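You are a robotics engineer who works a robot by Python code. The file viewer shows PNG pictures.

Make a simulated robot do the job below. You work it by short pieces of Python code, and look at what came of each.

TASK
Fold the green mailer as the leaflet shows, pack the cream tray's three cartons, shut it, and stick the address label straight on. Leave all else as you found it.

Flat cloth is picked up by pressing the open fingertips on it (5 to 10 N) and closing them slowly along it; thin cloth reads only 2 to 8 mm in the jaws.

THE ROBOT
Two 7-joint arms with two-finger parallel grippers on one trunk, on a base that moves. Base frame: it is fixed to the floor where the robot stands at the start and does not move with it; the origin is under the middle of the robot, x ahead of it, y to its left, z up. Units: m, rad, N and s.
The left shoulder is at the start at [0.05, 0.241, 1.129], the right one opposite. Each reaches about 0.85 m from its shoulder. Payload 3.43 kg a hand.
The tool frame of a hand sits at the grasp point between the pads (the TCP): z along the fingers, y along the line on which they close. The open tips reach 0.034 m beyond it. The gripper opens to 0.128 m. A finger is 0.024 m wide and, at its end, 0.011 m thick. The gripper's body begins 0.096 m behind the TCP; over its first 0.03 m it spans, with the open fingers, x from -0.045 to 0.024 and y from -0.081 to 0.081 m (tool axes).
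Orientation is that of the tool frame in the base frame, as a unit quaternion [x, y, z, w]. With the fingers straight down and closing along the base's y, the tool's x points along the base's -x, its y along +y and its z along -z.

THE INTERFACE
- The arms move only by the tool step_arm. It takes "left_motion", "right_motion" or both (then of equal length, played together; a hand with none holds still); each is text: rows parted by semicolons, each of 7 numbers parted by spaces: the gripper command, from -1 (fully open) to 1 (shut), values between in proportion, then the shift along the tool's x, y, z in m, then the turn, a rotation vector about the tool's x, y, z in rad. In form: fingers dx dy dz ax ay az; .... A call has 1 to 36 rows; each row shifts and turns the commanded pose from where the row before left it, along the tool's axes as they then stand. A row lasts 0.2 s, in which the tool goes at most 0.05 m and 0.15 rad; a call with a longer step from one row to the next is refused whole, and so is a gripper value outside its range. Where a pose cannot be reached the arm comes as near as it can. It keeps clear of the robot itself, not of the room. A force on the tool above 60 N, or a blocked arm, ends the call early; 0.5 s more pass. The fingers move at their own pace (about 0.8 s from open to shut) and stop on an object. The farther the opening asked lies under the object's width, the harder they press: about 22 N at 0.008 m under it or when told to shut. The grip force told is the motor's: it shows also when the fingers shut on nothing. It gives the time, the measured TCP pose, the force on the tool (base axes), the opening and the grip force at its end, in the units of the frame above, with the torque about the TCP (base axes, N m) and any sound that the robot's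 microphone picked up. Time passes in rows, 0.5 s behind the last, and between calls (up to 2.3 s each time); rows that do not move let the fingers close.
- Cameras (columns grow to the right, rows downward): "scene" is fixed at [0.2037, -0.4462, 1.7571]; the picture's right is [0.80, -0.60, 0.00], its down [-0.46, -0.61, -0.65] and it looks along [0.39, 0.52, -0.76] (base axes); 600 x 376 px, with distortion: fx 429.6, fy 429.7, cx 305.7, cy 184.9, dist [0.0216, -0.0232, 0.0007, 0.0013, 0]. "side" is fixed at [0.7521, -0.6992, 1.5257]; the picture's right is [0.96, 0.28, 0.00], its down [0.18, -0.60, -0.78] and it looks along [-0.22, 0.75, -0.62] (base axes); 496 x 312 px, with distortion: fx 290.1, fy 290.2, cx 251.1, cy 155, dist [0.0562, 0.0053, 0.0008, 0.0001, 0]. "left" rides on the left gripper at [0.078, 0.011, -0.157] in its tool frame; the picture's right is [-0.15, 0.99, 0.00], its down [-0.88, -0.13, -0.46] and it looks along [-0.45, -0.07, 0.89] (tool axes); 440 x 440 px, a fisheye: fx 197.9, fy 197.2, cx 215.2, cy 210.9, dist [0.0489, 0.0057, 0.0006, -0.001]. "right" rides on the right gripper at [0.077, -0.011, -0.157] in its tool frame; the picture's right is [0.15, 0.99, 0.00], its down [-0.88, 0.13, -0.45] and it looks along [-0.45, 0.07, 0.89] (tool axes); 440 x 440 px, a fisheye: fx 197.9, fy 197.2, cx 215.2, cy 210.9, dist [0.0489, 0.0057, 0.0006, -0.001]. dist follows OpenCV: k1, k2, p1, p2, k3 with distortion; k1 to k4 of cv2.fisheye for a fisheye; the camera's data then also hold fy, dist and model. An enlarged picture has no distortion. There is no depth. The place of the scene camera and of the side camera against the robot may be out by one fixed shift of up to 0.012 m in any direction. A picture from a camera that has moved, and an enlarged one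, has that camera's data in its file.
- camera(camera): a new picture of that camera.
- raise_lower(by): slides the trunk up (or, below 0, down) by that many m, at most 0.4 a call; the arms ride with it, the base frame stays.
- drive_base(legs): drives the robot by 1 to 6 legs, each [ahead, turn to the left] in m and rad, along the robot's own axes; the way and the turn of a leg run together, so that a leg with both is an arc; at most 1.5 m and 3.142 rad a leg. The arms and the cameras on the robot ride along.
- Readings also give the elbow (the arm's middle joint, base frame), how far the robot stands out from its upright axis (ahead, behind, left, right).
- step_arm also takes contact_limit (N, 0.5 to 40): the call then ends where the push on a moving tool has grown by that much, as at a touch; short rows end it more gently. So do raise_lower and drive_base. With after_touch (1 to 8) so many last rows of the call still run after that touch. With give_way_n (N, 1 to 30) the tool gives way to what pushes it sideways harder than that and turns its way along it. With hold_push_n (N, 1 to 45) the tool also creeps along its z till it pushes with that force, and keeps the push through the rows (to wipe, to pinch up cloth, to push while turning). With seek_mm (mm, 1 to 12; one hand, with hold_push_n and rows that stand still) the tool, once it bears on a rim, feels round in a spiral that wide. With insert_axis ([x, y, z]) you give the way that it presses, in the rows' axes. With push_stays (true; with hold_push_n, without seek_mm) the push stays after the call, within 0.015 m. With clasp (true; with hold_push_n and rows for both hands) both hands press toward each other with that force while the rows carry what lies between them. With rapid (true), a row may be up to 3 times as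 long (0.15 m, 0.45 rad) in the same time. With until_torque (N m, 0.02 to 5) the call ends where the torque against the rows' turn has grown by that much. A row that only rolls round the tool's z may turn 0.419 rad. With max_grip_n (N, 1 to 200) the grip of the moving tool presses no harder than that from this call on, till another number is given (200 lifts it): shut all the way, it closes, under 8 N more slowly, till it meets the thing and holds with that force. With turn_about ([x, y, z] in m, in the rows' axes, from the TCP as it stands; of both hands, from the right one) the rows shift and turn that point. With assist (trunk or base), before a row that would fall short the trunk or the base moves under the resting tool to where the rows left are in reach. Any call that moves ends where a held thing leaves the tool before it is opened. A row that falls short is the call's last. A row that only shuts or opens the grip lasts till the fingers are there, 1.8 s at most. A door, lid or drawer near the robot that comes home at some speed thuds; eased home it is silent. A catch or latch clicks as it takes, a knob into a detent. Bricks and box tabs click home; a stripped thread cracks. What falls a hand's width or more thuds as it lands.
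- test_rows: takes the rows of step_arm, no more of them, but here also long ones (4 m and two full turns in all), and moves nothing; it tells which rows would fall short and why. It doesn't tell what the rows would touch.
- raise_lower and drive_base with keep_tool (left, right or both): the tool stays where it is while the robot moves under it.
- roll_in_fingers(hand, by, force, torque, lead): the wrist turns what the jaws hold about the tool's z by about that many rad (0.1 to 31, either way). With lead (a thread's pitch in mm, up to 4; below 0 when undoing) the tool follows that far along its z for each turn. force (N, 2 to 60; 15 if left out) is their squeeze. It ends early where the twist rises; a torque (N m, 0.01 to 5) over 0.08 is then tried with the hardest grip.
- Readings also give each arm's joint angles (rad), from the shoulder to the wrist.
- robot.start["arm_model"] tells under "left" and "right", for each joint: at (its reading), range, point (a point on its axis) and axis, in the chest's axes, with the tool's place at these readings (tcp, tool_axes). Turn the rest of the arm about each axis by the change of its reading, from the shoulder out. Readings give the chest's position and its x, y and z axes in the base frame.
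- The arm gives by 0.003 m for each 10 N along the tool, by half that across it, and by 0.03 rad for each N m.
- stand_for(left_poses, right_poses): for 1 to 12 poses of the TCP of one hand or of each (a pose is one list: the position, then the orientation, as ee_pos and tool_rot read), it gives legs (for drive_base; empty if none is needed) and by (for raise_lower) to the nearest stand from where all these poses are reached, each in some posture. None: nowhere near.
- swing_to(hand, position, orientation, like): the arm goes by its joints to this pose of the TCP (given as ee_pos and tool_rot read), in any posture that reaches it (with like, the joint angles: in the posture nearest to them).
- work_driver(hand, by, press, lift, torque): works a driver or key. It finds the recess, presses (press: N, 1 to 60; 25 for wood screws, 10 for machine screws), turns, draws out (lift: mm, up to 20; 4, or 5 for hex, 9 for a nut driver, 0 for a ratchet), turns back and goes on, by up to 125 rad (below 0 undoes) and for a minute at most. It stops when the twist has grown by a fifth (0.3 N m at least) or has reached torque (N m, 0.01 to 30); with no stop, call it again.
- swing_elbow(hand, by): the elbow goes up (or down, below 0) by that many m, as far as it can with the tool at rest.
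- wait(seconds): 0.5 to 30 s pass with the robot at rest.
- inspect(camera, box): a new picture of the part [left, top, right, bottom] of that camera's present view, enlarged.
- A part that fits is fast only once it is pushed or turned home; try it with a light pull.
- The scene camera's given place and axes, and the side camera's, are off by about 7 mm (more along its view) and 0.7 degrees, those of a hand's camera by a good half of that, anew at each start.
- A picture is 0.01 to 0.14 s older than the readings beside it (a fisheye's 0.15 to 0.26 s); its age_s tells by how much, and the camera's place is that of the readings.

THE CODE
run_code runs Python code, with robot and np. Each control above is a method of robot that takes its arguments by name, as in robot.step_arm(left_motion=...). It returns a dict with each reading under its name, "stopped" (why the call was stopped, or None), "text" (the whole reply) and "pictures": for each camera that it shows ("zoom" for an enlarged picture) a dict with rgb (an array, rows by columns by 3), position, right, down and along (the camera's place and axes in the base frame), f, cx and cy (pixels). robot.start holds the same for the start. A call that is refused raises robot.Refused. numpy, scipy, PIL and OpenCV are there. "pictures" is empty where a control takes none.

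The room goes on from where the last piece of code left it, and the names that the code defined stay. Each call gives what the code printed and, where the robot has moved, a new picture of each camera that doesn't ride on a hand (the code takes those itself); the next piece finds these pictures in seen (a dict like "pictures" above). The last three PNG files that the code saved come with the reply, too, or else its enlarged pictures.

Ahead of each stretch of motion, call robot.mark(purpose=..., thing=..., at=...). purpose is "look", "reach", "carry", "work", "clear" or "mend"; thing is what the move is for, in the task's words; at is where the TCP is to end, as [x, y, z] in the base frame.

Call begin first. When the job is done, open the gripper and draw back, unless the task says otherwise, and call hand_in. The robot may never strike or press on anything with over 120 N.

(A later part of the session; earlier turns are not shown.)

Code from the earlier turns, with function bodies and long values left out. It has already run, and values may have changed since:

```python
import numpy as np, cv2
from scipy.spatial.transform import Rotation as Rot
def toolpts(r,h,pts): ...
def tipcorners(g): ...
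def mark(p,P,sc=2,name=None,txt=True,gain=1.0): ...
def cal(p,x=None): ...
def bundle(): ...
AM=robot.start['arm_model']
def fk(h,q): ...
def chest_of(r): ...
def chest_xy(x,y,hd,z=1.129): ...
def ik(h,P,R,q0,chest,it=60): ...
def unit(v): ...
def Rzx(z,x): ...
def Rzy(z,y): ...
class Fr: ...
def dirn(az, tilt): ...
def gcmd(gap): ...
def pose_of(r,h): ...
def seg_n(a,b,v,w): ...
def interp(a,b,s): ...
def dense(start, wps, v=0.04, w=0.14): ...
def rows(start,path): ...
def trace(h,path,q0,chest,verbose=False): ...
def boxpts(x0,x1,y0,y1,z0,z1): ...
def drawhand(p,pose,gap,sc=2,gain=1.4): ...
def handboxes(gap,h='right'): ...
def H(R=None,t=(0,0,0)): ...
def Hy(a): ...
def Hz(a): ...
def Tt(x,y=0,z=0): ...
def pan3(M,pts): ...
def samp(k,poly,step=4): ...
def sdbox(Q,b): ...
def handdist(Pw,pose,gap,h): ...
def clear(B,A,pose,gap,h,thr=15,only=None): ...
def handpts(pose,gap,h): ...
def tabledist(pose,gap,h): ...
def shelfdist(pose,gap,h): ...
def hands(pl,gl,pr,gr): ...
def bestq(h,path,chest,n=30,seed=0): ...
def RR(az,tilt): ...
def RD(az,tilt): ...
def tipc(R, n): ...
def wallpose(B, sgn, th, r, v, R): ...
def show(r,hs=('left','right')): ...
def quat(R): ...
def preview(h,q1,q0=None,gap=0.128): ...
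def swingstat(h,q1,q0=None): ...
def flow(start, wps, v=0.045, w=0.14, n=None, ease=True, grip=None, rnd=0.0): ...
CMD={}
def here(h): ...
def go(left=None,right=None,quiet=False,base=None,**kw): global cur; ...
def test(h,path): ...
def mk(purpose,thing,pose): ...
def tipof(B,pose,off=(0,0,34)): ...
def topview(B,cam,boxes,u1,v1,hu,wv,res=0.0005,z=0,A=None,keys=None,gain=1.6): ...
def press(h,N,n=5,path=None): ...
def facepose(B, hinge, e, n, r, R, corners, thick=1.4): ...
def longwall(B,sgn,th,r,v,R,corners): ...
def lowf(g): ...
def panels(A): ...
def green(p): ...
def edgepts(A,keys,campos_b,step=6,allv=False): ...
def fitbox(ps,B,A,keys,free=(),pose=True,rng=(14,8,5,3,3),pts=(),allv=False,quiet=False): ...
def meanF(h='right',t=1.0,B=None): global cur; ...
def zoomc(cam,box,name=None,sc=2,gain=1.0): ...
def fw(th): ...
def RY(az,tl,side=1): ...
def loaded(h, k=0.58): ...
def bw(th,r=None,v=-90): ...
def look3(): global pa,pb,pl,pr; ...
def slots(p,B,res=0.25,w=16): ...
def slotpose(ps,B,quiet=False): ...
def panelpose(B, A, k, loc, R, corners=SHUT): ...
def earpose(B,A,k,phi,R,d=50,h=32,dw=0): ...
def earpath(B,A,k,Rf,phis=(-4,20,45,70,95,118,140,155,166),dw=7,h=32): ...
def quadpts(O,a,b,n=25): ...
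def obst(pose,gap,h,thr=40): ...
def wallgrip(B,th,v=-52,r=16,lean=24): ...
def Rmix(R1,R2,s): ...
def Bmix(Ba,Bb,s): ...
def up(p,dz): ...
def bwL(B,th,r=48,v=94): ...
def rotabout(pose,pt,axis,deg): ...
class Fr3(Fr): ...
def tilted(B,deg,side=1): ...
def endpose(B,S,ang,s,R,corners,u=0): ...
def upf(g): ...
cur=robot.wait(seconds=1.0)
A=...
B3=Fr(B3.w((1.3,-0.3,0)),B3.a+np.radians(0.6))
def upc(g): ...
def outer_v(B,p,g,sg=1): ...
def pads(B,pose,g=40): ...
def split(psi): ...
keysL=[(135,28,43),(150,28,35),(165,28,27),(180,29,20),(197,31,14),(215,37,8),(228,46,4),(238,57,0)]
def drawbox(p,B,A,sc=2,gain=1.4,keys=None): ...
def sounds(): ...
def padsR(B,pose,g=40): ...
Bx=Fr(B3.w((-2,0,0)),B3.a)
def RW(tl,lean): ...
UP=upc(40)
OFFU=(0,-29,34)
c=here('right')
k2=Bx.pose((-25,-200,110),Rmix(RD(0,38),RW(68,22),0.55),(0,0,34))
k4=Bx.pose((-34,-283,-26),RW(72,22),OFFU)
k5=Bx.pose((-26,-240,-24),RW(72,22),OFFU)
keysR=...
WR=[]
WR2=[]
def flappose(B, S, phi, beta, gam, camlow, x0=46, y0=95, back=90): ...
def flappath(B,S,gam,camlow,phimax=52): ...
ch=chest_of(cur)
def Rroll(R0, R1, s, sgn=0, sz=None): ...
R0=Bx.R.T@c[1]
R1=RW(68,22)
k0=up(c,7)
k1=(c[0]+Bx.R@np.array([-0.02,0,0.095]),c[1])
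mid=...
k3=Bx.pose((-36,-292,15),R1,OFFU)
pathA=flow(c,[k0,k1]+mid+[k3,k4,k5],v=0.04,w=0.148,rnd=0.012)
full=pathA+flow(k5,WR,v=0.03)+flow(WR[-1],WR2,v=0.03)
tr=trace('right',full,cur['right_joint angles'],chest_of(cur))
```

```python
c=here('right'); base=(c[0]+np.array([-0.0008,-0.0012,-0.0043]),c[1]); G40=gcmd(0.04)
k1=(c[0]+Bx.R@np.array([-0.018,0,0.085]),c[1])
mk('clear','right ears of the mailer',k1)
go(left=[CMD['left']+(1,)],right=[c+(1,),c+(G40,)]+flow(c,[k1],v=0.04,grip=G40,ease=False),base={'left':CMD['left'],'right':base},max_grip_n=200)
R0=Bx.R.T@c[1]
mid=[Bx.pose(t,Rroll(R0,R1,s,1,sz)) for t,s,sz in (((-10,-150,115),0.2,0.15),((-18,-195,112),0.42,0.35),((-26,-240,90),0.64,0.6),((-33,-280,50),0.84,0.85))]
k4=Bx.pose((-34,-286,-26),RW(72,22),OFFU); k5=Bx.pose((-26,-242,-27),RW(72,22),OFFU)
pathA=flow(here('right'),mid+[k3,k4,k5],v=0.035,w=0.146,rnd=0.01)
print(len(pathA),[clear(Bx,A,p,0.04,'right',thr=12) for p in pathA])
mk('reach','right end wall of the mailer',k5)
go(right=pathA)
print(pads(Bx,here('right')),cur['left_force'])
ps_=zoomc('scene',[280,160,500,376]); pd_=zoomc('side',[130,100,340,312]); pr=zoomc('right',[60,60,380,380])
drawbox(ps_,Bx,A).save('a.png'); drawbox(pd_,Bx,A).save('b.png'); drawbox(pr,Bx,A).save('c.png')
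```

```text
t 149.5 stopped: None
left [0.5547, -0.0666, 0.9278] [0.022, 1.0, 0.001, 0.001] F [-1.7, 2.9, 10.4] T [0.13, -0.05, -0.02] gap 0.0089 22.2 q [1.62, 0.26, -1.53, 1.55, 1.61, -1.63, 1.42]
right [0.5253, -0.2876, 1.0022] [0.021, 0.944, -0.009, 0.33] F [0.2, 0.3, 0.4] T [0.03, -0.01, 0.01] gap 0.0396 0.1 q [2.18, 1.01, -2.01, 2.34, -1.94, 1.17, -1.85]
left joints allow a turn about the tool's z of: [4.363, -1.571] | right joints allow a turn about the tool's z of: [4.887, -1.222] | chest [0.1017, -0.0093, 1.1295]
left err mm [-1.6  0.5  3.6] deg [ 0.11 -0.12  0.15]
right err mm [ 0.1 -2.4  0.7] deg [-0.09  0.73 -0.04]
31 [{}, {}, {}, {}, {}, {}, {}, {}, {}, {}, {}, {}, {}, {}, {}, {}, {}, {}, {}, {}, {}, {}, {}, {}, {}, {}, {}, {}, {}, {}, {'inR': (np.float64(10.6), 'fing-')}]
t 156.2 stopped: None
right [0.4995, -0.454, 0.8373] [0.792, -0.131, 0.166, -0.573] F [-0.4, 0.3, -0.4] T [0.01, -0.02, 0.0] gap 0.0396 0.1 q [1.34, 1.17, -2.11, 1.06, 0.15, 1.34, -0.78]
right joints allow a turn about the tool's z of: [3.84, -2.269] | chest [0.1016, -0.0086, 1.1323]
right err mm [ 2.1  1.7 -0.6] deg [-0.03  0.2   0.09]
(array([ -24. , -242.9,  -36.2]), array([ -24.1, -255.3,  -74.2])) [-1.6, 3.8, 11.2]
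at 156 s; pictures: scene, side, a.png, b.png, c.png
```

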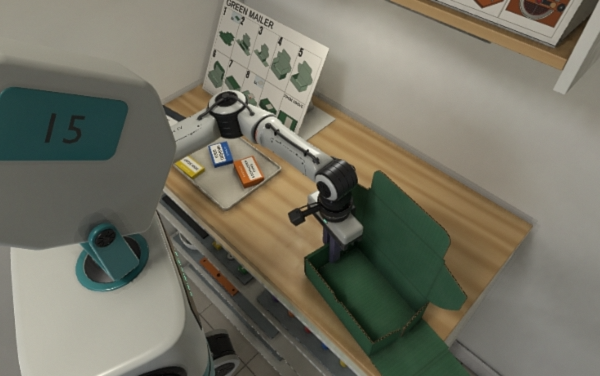

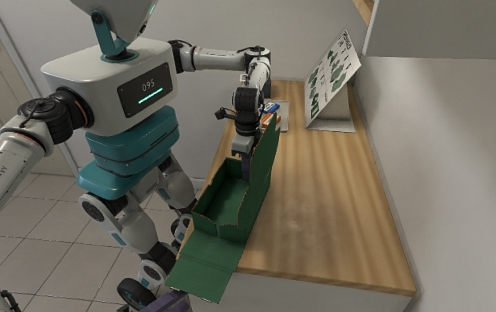

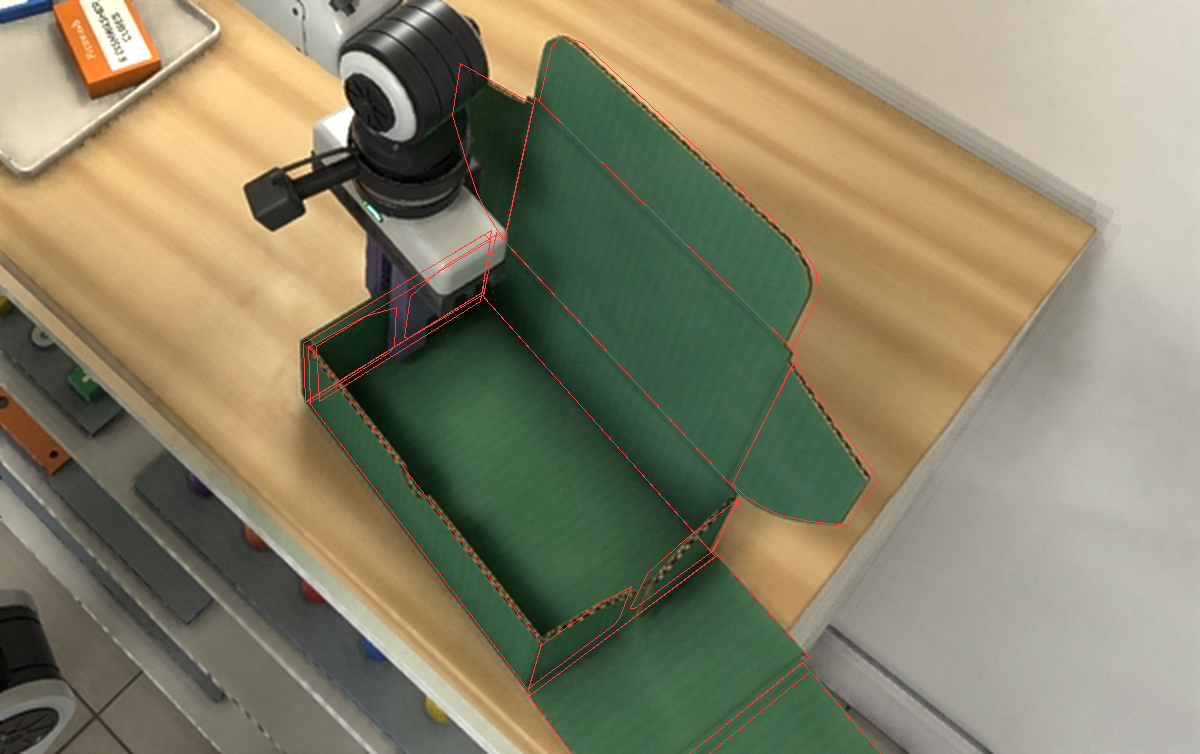

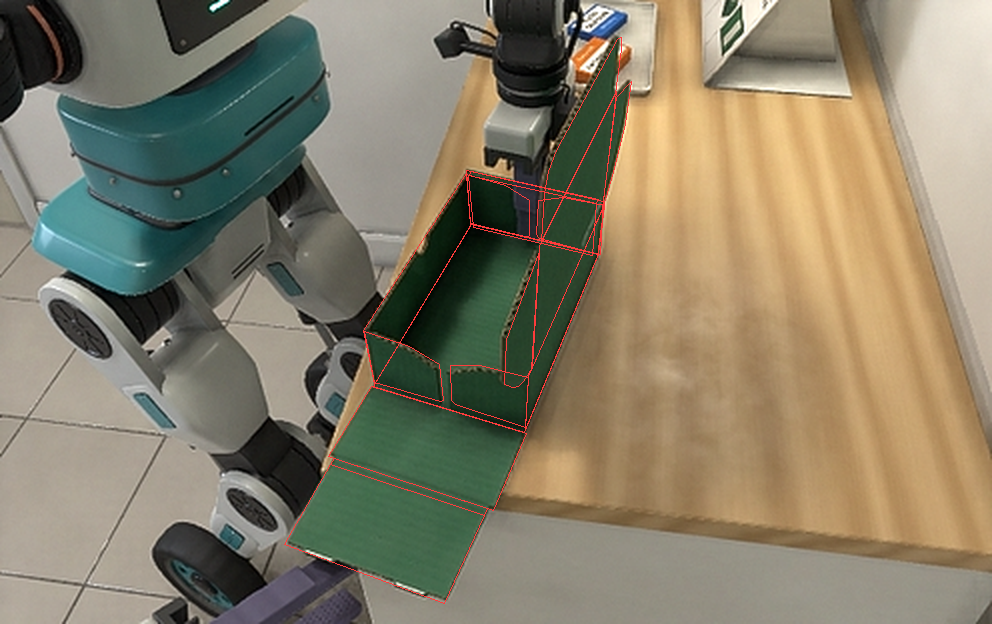

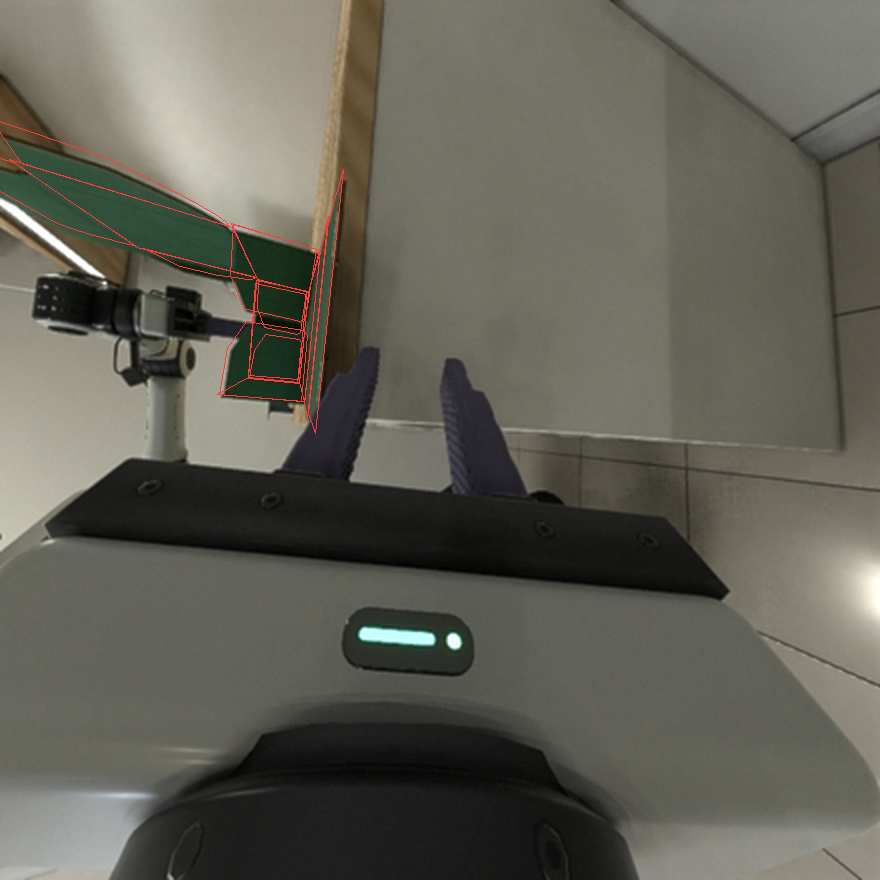

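```python
mk('work','right end wall of the mailer',WR2[2])
pathB=flow(here('right'),WR,v=0.02,w=0.08,ease=False,rnd=0.004)+flow(WR[-1],WR2[:3],v=0.01,w=0.07,ease=False)
print(len(pathB))
go(right=pathB)
A2={**A,**dict(zip(('outR','stripR','inR'),split(165)))}
print(pads(Bx,here('right')),cur['left_force'])
ps_=zoomc('scene',[280,160,500,376]); pd_=zoomc('side',[150,130,330,300]); pr=zoomc('right',[60,60,380,380])
drawbox(ps_,Bx,A2).save('a.png'); drawbox(pd_,Bx,A2).save('b.png'); drawbox(pr,Bx,A2).save('c.png')
```

```text
18
t 160.2 stopped: None
right [0.5371, -0.2957, 0.9926] [0.96, -0.059, 0.16, -0.223] F [-0.7, -3.0, 2.2] T [-0.01, 0.0, -0.01] gap 0.0391 0.0 q [2.25, 1.07, -2.2, 1.93, -1.08, 0.93, 0.61]
right joints allow a turn about the tool's z of: [2.443, -3.665] | chest [0.1013, -0.0089, 1.129]
right err mm [-0.  -0.9  1.5] deg [-0.47 -0.24 -0.14]
(array([  4.2, -86.9,  90. ]), array([   4.2, -122.7,   72.1])) [0.4, 2.1, 10.5]
at 160 s; pictures: scene, side, a.png, b.png, c.png
```

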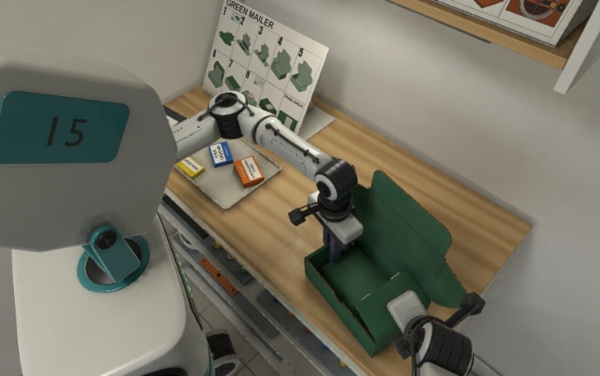

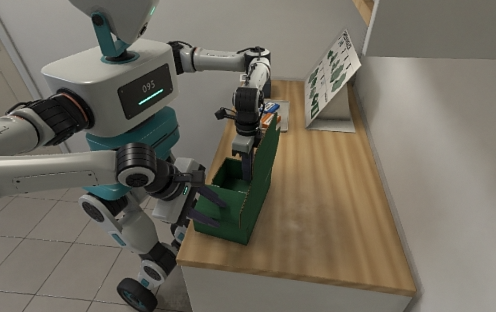

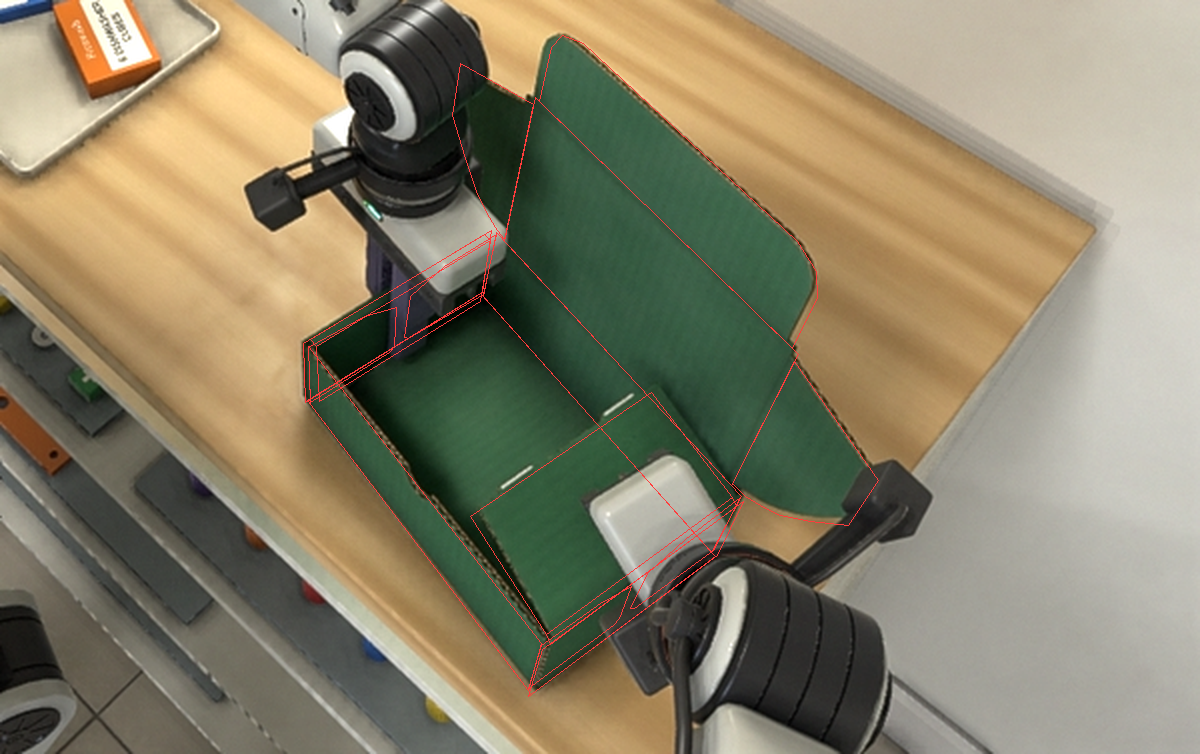

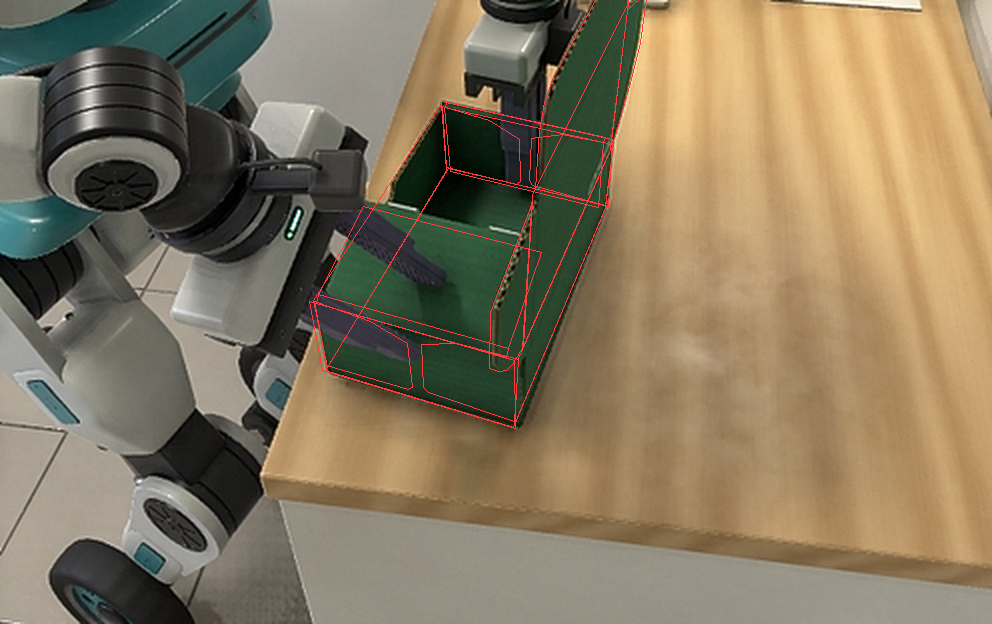

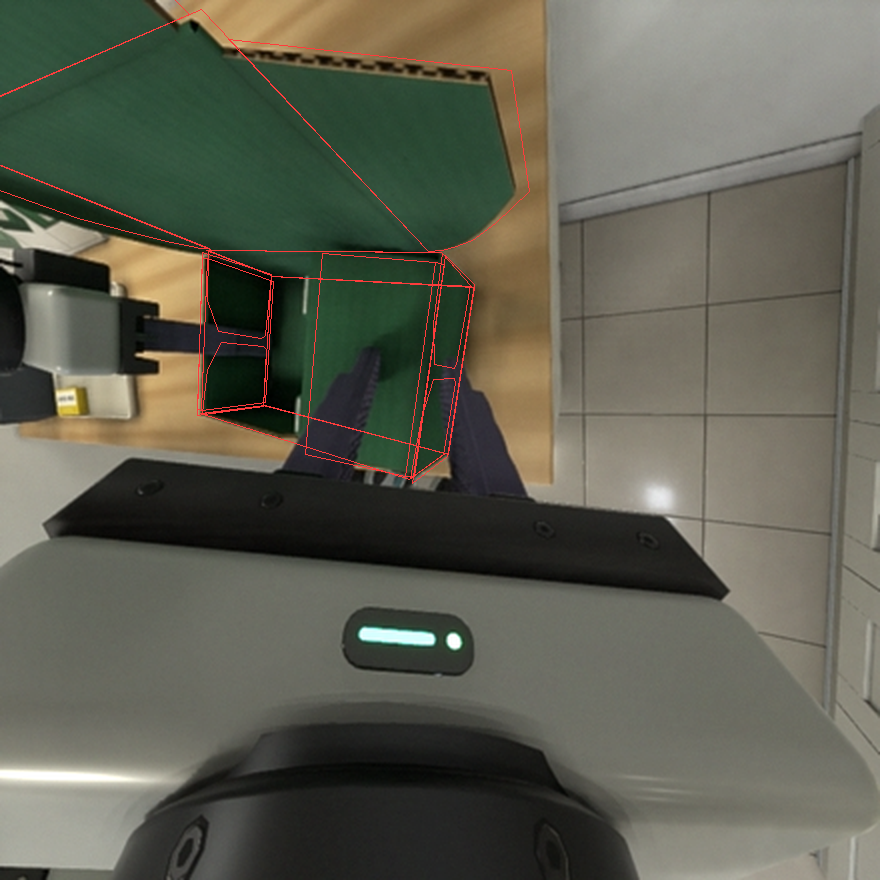

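```python
p1=flow(here('right'),WR2[3:],v=0.011,w=0.08,ease=False)
R0=RW(0,18); p2=[]
for g,z in ((34,28),(28,27.3),(22,27.3),(17,27.6),(12,28)):
    P,R=Bx.pose((4,-115.2+g/2,z),R0); p2.append((P,R,gcmd(g/1000)))
P,R=Bx.pose((4,-110,28.3),R0); p2+=[(P,R,gcmd(0.006))]+[(P,R,1)]*2
mk('work','right inner wall of the mailer',(P,R))
go(right=p1+p2); sounds()
print(pads(Bx,here('right'),cur['right_finger_gap']*1000),cur['left_force'])
A.update(outR=90,stripR=90,inR=90)
pd_=zoomc('side',[170,160,290,260]); pr=zoomc('right',[130,110,300,280])
drawbox(pd_,Bx,A,keys=['floor','inR']).save('b.png'); drawbox(pr,Bx,A,gain=2,keys=['floor','inR']).save('c.png')
```

```text
t 163.4 stopped: None
right [0.5361, -0.2801, 0.9431] [0.987, -0.022, 0.157, -0.011] F [-1.2, 6.0, 4.9] T [0.59, -0.07, -0.05] gap 0.021 18.5 q [2.19, 0.79, -2.2, 2.02, -1.51, 1.06, 1.03]
right joints allow a turn about the tool's z of: [1.92, -4.014] | chest [0.1011, -0.0086, 1.128]
right err mm [-1.4  6.4 -0.2] deg [ 1.64 -0.11  0.38]
SOUND: [] {'left_mean force': [1.7, -0.06, 9.53], 'right_mean force': [-1.43, 6.23, 5.24]}
(array([  2.2, -92.2,  28.4]), array([   2.4, -113.2,   27.8])) [1.8, 0.0, 9.5]
at 163 s; pictures: scene, side, b.png, c.png
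```

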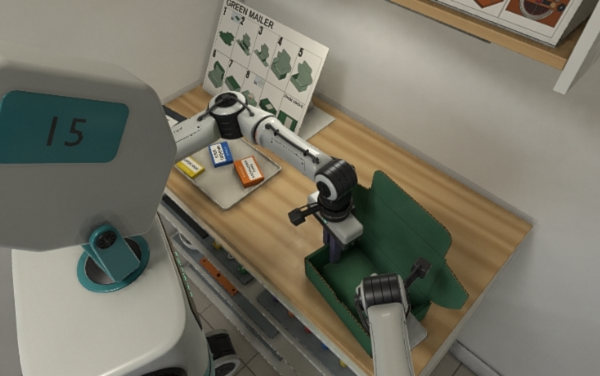

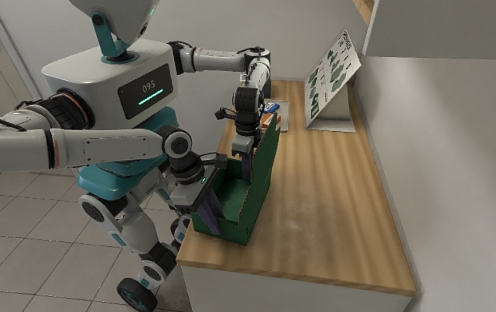

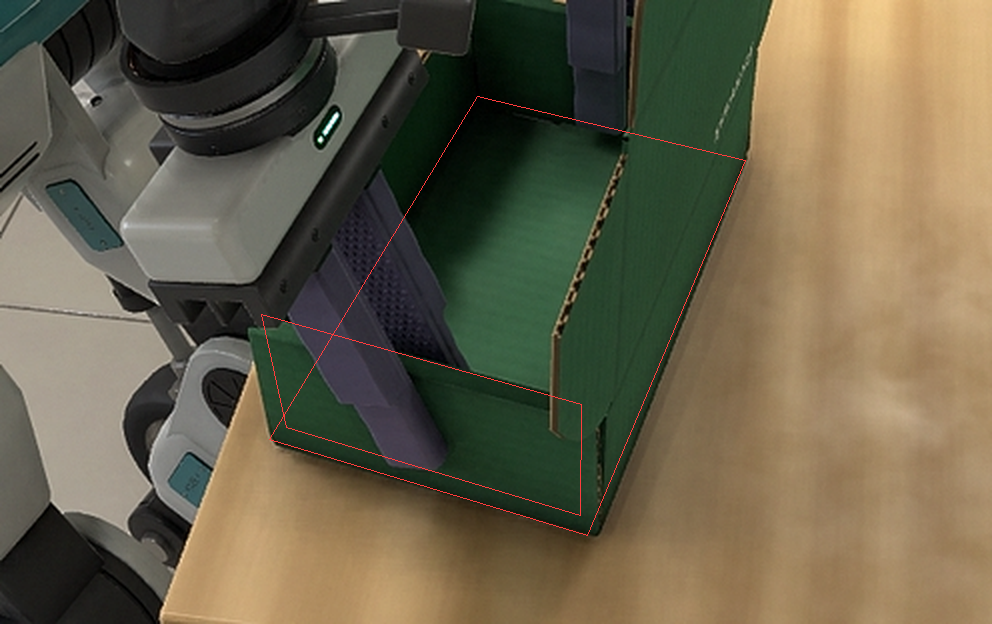

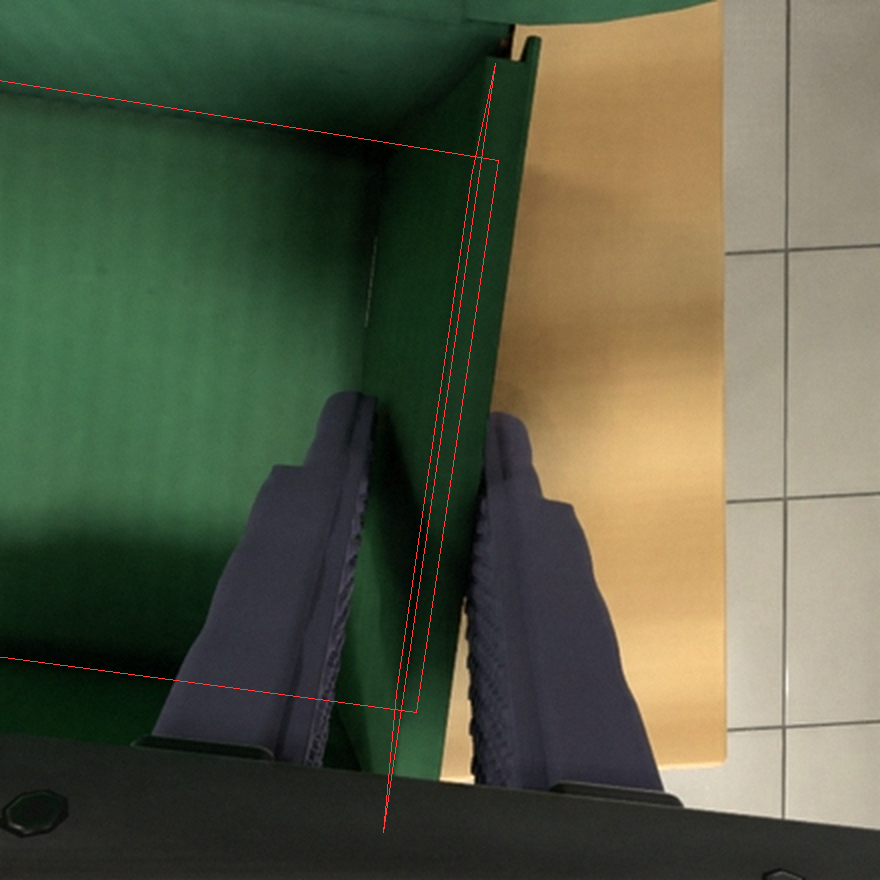

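```python
c=CMD['right']
mk('work','right inner wall of the mailer',up(c,5))
go(right=[up(c,2.5)+(1,),up(c,5)+(1,)]+[up(c,5)+(1,)]*2,base={'right':c}); sounds()
print(pads(Bx,here('right'),cur['right_finger_gap']*1000),cur['left_force'])
pd_=zoomc('side',[170,160,290,260]); pr=zoomc('right',[130,110,300,280])
drawbox(pd_,Bx,A,keys=['floor','inR']).save('b.png'); drawbox(pr,Bx,A,gain=2,keys=['floor','inR']).save('c.png')
```

```text
t 164.5 stopped: None
right [0.5356, -0.2836, 0.9458] [0.988, -0.021, 0.155, -0.008] F [-0.3, 3.5, 0.0] T [0.37, 0.03, -0.08] gap 0.0182 17.5 q [2.2, 0.79, -2.2, 2.02, -1.5, 1.07, 1.02]
right joints allow a turn about the tool's z of: [1.92, -4.014] | chest [0.1014, -0.0091, 1.1279]
right err mm [-1.9  2.9 -2.5] deg [1.29 0.14 0.44]
SOUND: [] {'left_mean force': [1.09, -0.85, 9.39], 'right_mean force': [-0.56, 4.13, 0.1]}
(array([  1.8, -97.3,  30.9]), array([   1.9, -115.5,   30.5])) [0.8, -0.9, 10.0]
at 165 s; pictures: scene, side, b.png, c.png
```

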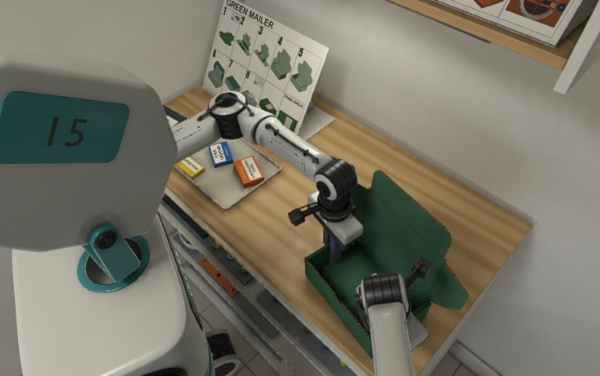

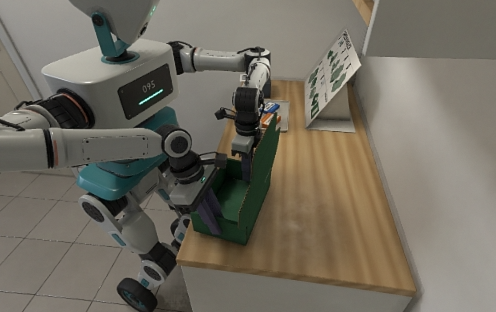

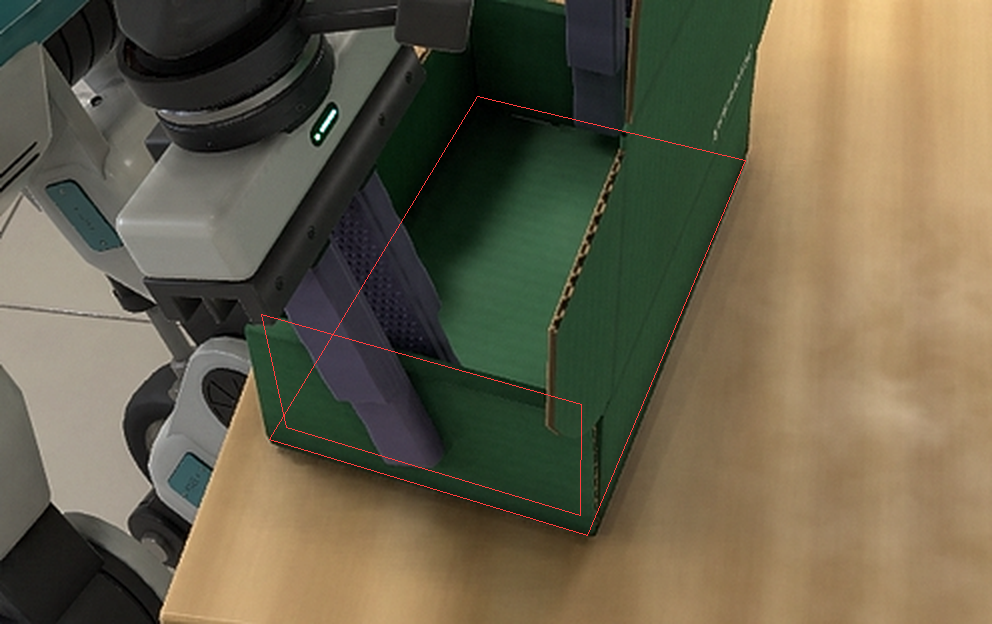

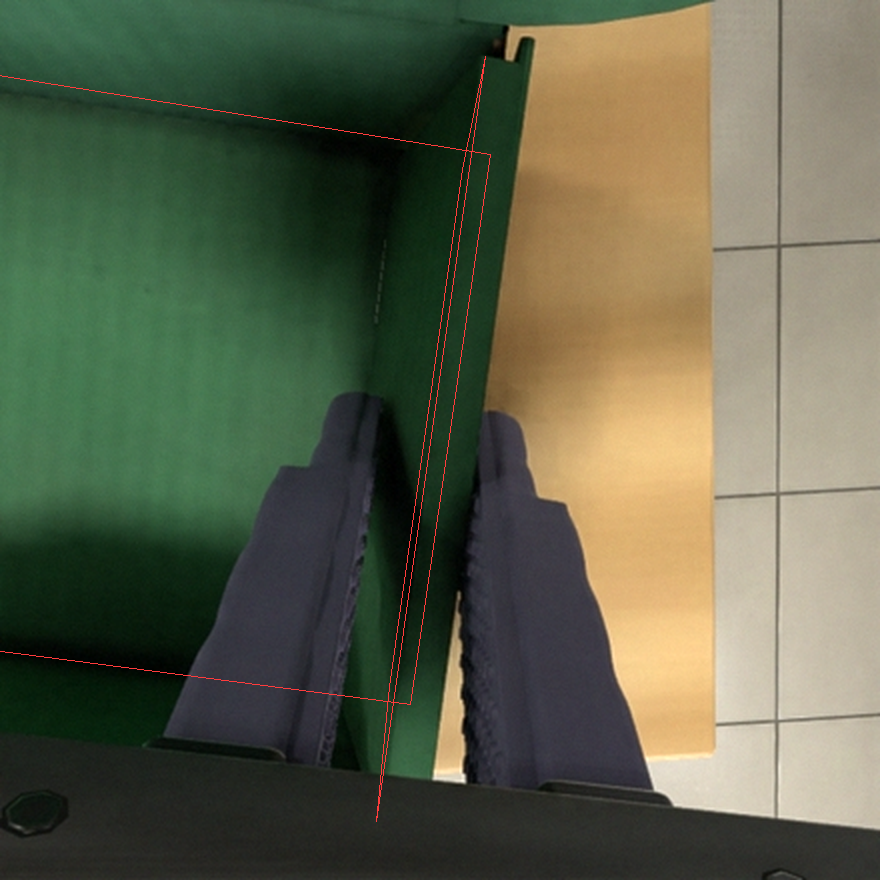

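```python
r=robot.camera(camera='right'); print({k:v for k,v in r.items() if k in('right_finger_gap','time_s','right_force')}, r['text'][:200])
g=r.get('right_finger_gap',0.018)
if g>0.0105:
    c=CMD['right']
    mk('work','right inner wall of the mailer',up(c,7))
    go(right=[up(c,3.5)+(1,),up(c,7)+(1,)]+[up(c,7)+(1,)]*3,base={'right':c}); sounds()
    print(pads(Bx,here('right'),cur['right_finger_gap']*1000),cur['left_force'])
pr=zoomc('right',[130,110,300,280]); drawbox(pr,Bx,A,gain=2,keys=['floor','inR']).save('c.png')
```

```text
{} taken
t 166.1 stopped: None
right [0.5358, -0.2868, 0.951] [0.988, -0.02, 0.151, 0.005] F [-1.2, -1.2, -2.1] T [-0.35, 0.07, 0.01] gap 0.0096 21.7 q [2.21, 0.78, -2.19, 2.01, -1.49, 1.1, 1.01]
right joints allow a turn about the tool's z of: [2.094, -4.014] | chest [0.1017, -0.0092, 1.1272]
right err mm [-1.7 -0.3 -4.3] deg [-0.19  0.63  0.32]
SOUND: [] {'left_mean force': [0.36, 0.09, 9.53], 'right_mean force': [-1.15, 0.51, -2.48]}
(array([   1.9, -105.7,   35.8]), array([   2. , -115.3,   35.9])) [0.0, 0.5, 9.8]
at 166 s; pictures: scene, side, c.png
```

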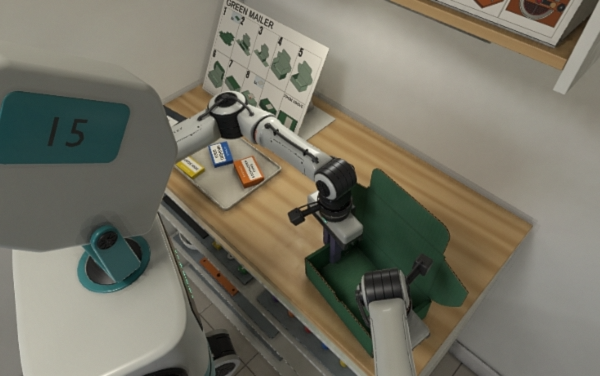

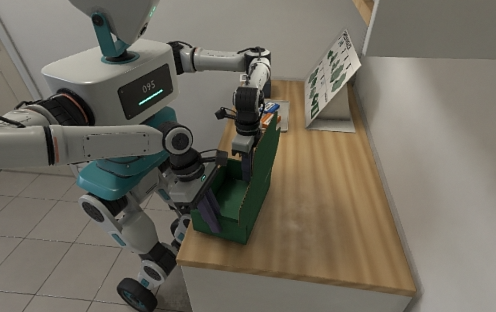

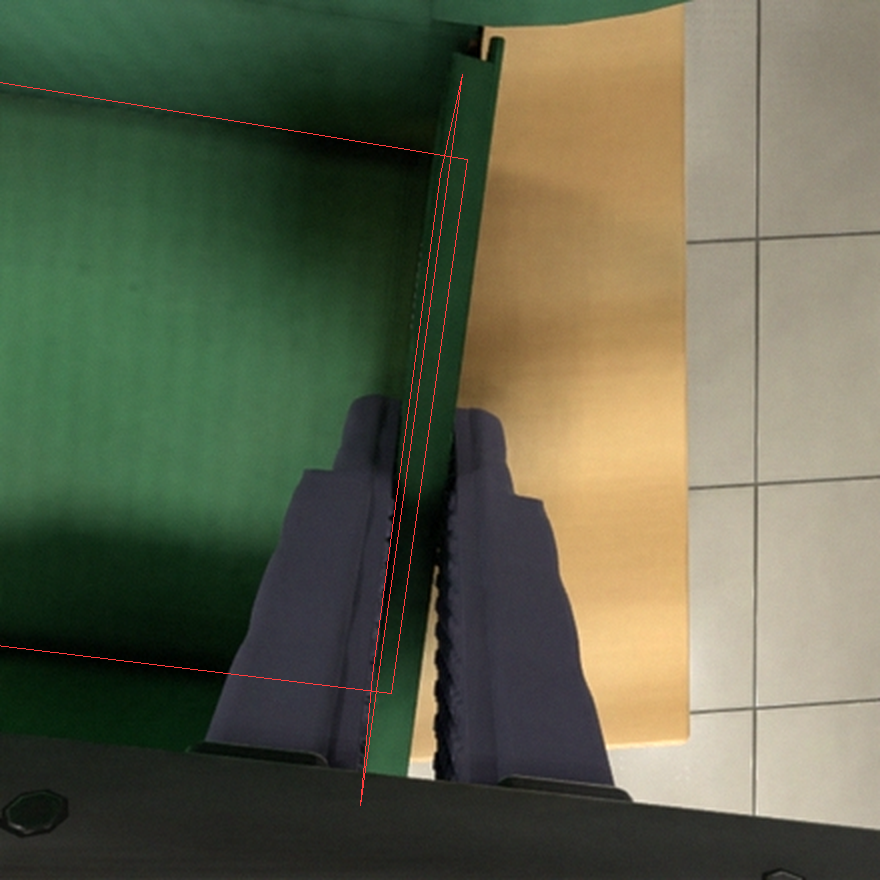

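```python
c=CMD['right']; dv=Bx.R[:,1]*0.002
def dn(d,k=1): return (c[0]+dv*k-[0,0,d/1000],c[1],1)
mk('work','right inner wall tabs into their slots',dn(26))
go(right=[dn(4,0.5),dn(9),dn(14),dn(18),dn(22),dn(26),dn(26),dn(26)],base={'right':c},max_grip_n=10); sounds()
print(pads(Bx,here('right'),cur['right_finger_gap']*1000),cur['left_force'])
pr=zoomc('right',[130,110,300,280]); drawbox(pr,Bx,A,gain=2,keys=['floor','inR']).save('c.png')
zoomc('left',[60,150,200,290],'a.png',2,2.5)
```

```text
t 167.8 stopped: None
right [0.5375, -0.2861, 0.9359] [0.987, -0.021, 0.16, 0.001] F [-0.5, -7.5, 11.8] T [-0.04, 0.02, 0.14] gap 0.0101 10.3 q [2.17, 0.78, -2.2, 2.03, -1.55, 1.06, 1.05]
right joints allow a turn about the tool's z of: [1.92, -4.014] | chest [0.1009, -0.0084, 1.1292]
right err mm [-0.1 -1.6  6.6] deg [ 0.25 -0.42  0.28]
SOUND: [] {'left_mean force': [2.28, 0.9, 10.23], 'right_mean force': [-1.42, -8.45, 13.83]}
(array([   4.2, -104.4,   21. ]), array([   4.2, -114.5,   20.9])) [2.1, 1.1, 9.5]
at 168 s; pictures: scene, side, c.png, a.png
```

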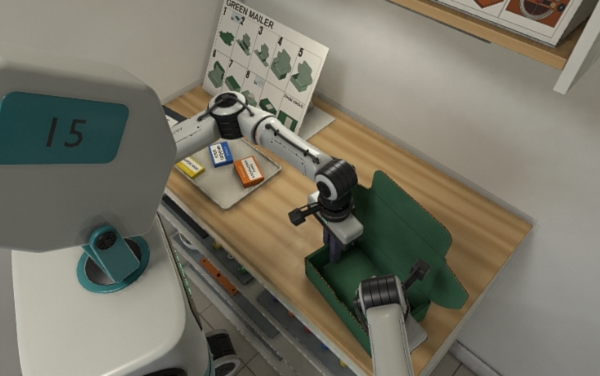

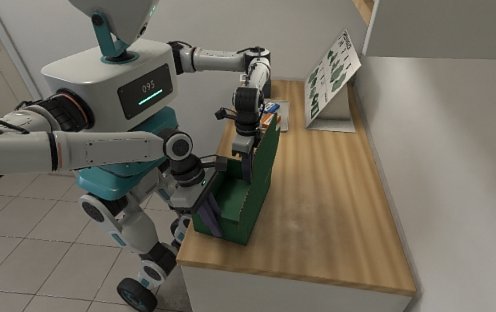

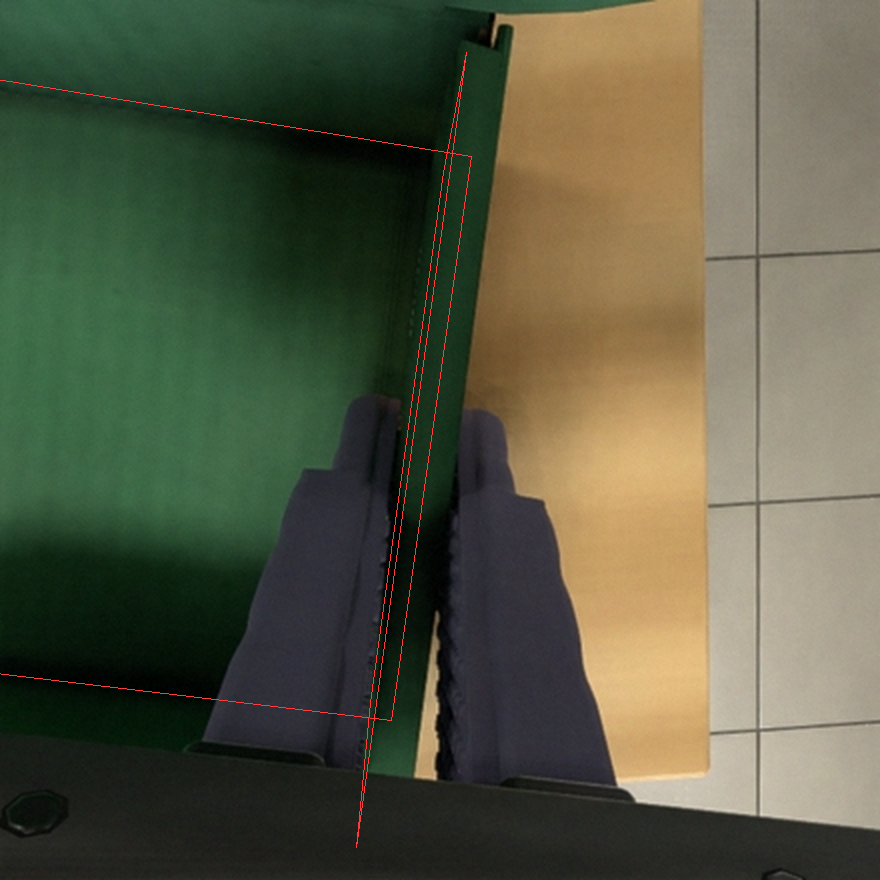

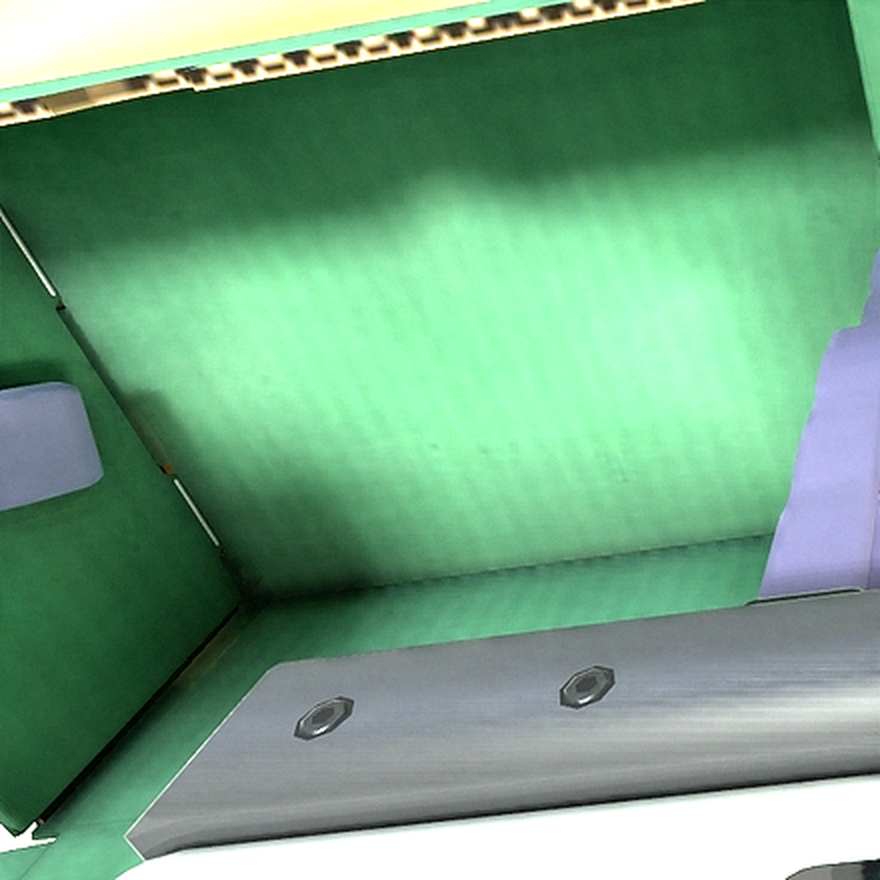

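```python
c=CMD['right']; dv=-Bx.R[:,1]*0.004
mk('work','right inner wall tabs into their slots',dn(4))
go(right=[dn(-1,0.6),dn(-1),dn(-1),dn(2),dn(5),dn(5),dn(5)],base={'right':c},max_grip_n=200); sounds()
print(pads(Bx,here('right'),cur['right_finger_gap']*1000),cur['left_force'])
pr=zoomc('right',[130,110,300,280]); drawbox(pr,Bx,A,gain=2,keys=['floor','inR']).save('c.png')
zoomc('left',[50,165,120,255],'a.png',2,2.5)
```

```text
t 169.3 stopped: None
right [0.5378, -0.2876, 0.9337] [0.987, -0.018, 0.159, 0.002] F [-2.7, -2.7, 21.3] T [-0.12, 0.14, 0.15] gap 0.0088 21.8 q [2.14, 0.79, -2.17, 2.02, -1.56, 1.08, 1.04]
right joints allow a turn about the tool's z of: [1.92, -4.014] | chest [0.1006, -0.0089, 1.1276]
right err mm [0.4 0.9 9.4] deg [ 0.09 -0.3   0.6 ]
SOUND: [] {'left_mean force': [3.26, -0.42, 8.9], 'right_mean force': [-2.81, -3.08, 21.78]}
(array([   4.5, -106.6,   18.7]), array([   4.5, -115.4,   18.7])) [4.3, -1.8, 10.2]
at 170 s; pictures: scene, side, c.png, a.png
```

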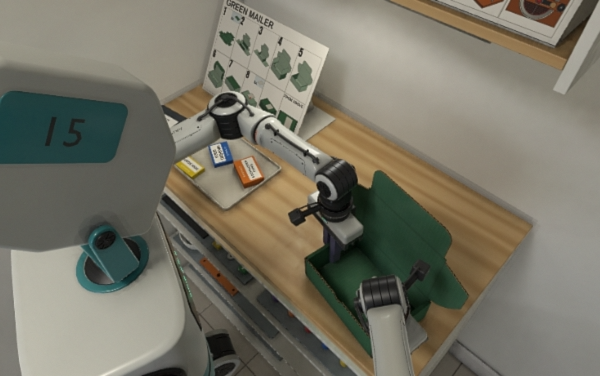

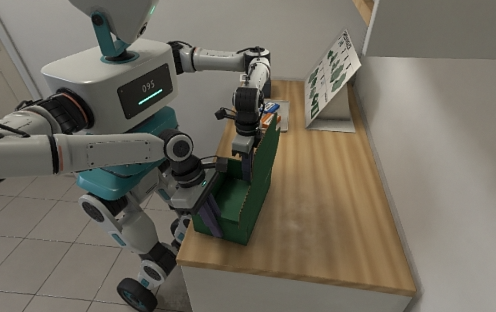

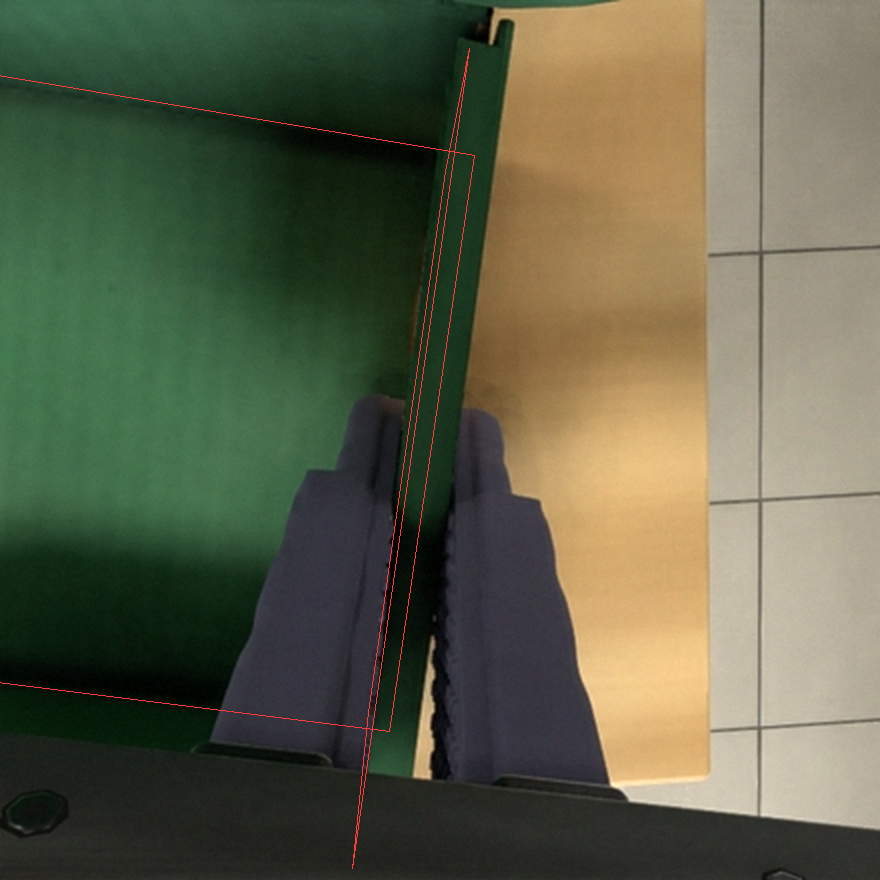

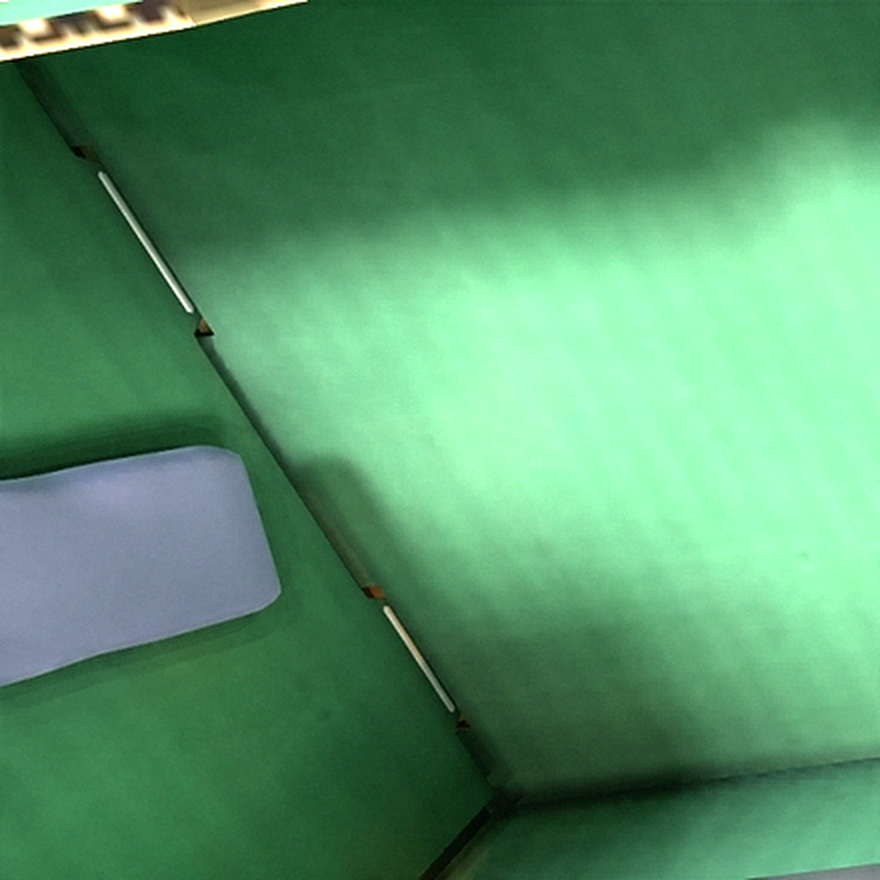

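```python
c=CMD['right']; dv=-Bx.R[:,1]*0.001
mk('work','right inner wall tabs into their slots',dn(4))
go(right=[dn(0),dn(2),dn(4),dn(4),dn(4)],base={'right':c},max_grip_n=12); sounds()
print(pads(Bx,here('right'),cur['right_finger_gap']*1000),cur['left_force'])
pr=zoomc('right',[130,110,300,280]); drawbox(pr,Bx,A,gain=2,keys=['floor','inR']).save('c.png')
zoomc('left',[50,165,120,255],'a.png',2,2.5)
```

```text
t 170.6 stopped: None
right [0.5389, -0.2863, 0.9272] [0.987, -0.019, 0.162, 0.001] F [0.4, -2.2, 13.9] T [-0.09, 0.06, 0.13] gap 0.0094 11.1 q [2.13, 0.8, -2.18, 2.03, -1.59, 1.06, 1.06]
right joints allow a turn about the tool's z of: [1.92, -4.014] | chest [0.1006, -0.009, 1.1284]
right err mm [1.5 3.2 6.9] deg [ 0.21 -0.65  0.51]
SOUND: [] {'left_mean force': [2.25, 0.67, 9.37], 'right_mean force': [0.27, -1.61, 14.46]}
(array([   5.7, -104.8,   12.3]), array([   5.8, -114.2,   12.3])) [2.5, 1.4, 9.7]
at 171 s; pictures: scene, side, c.png, a.png
```

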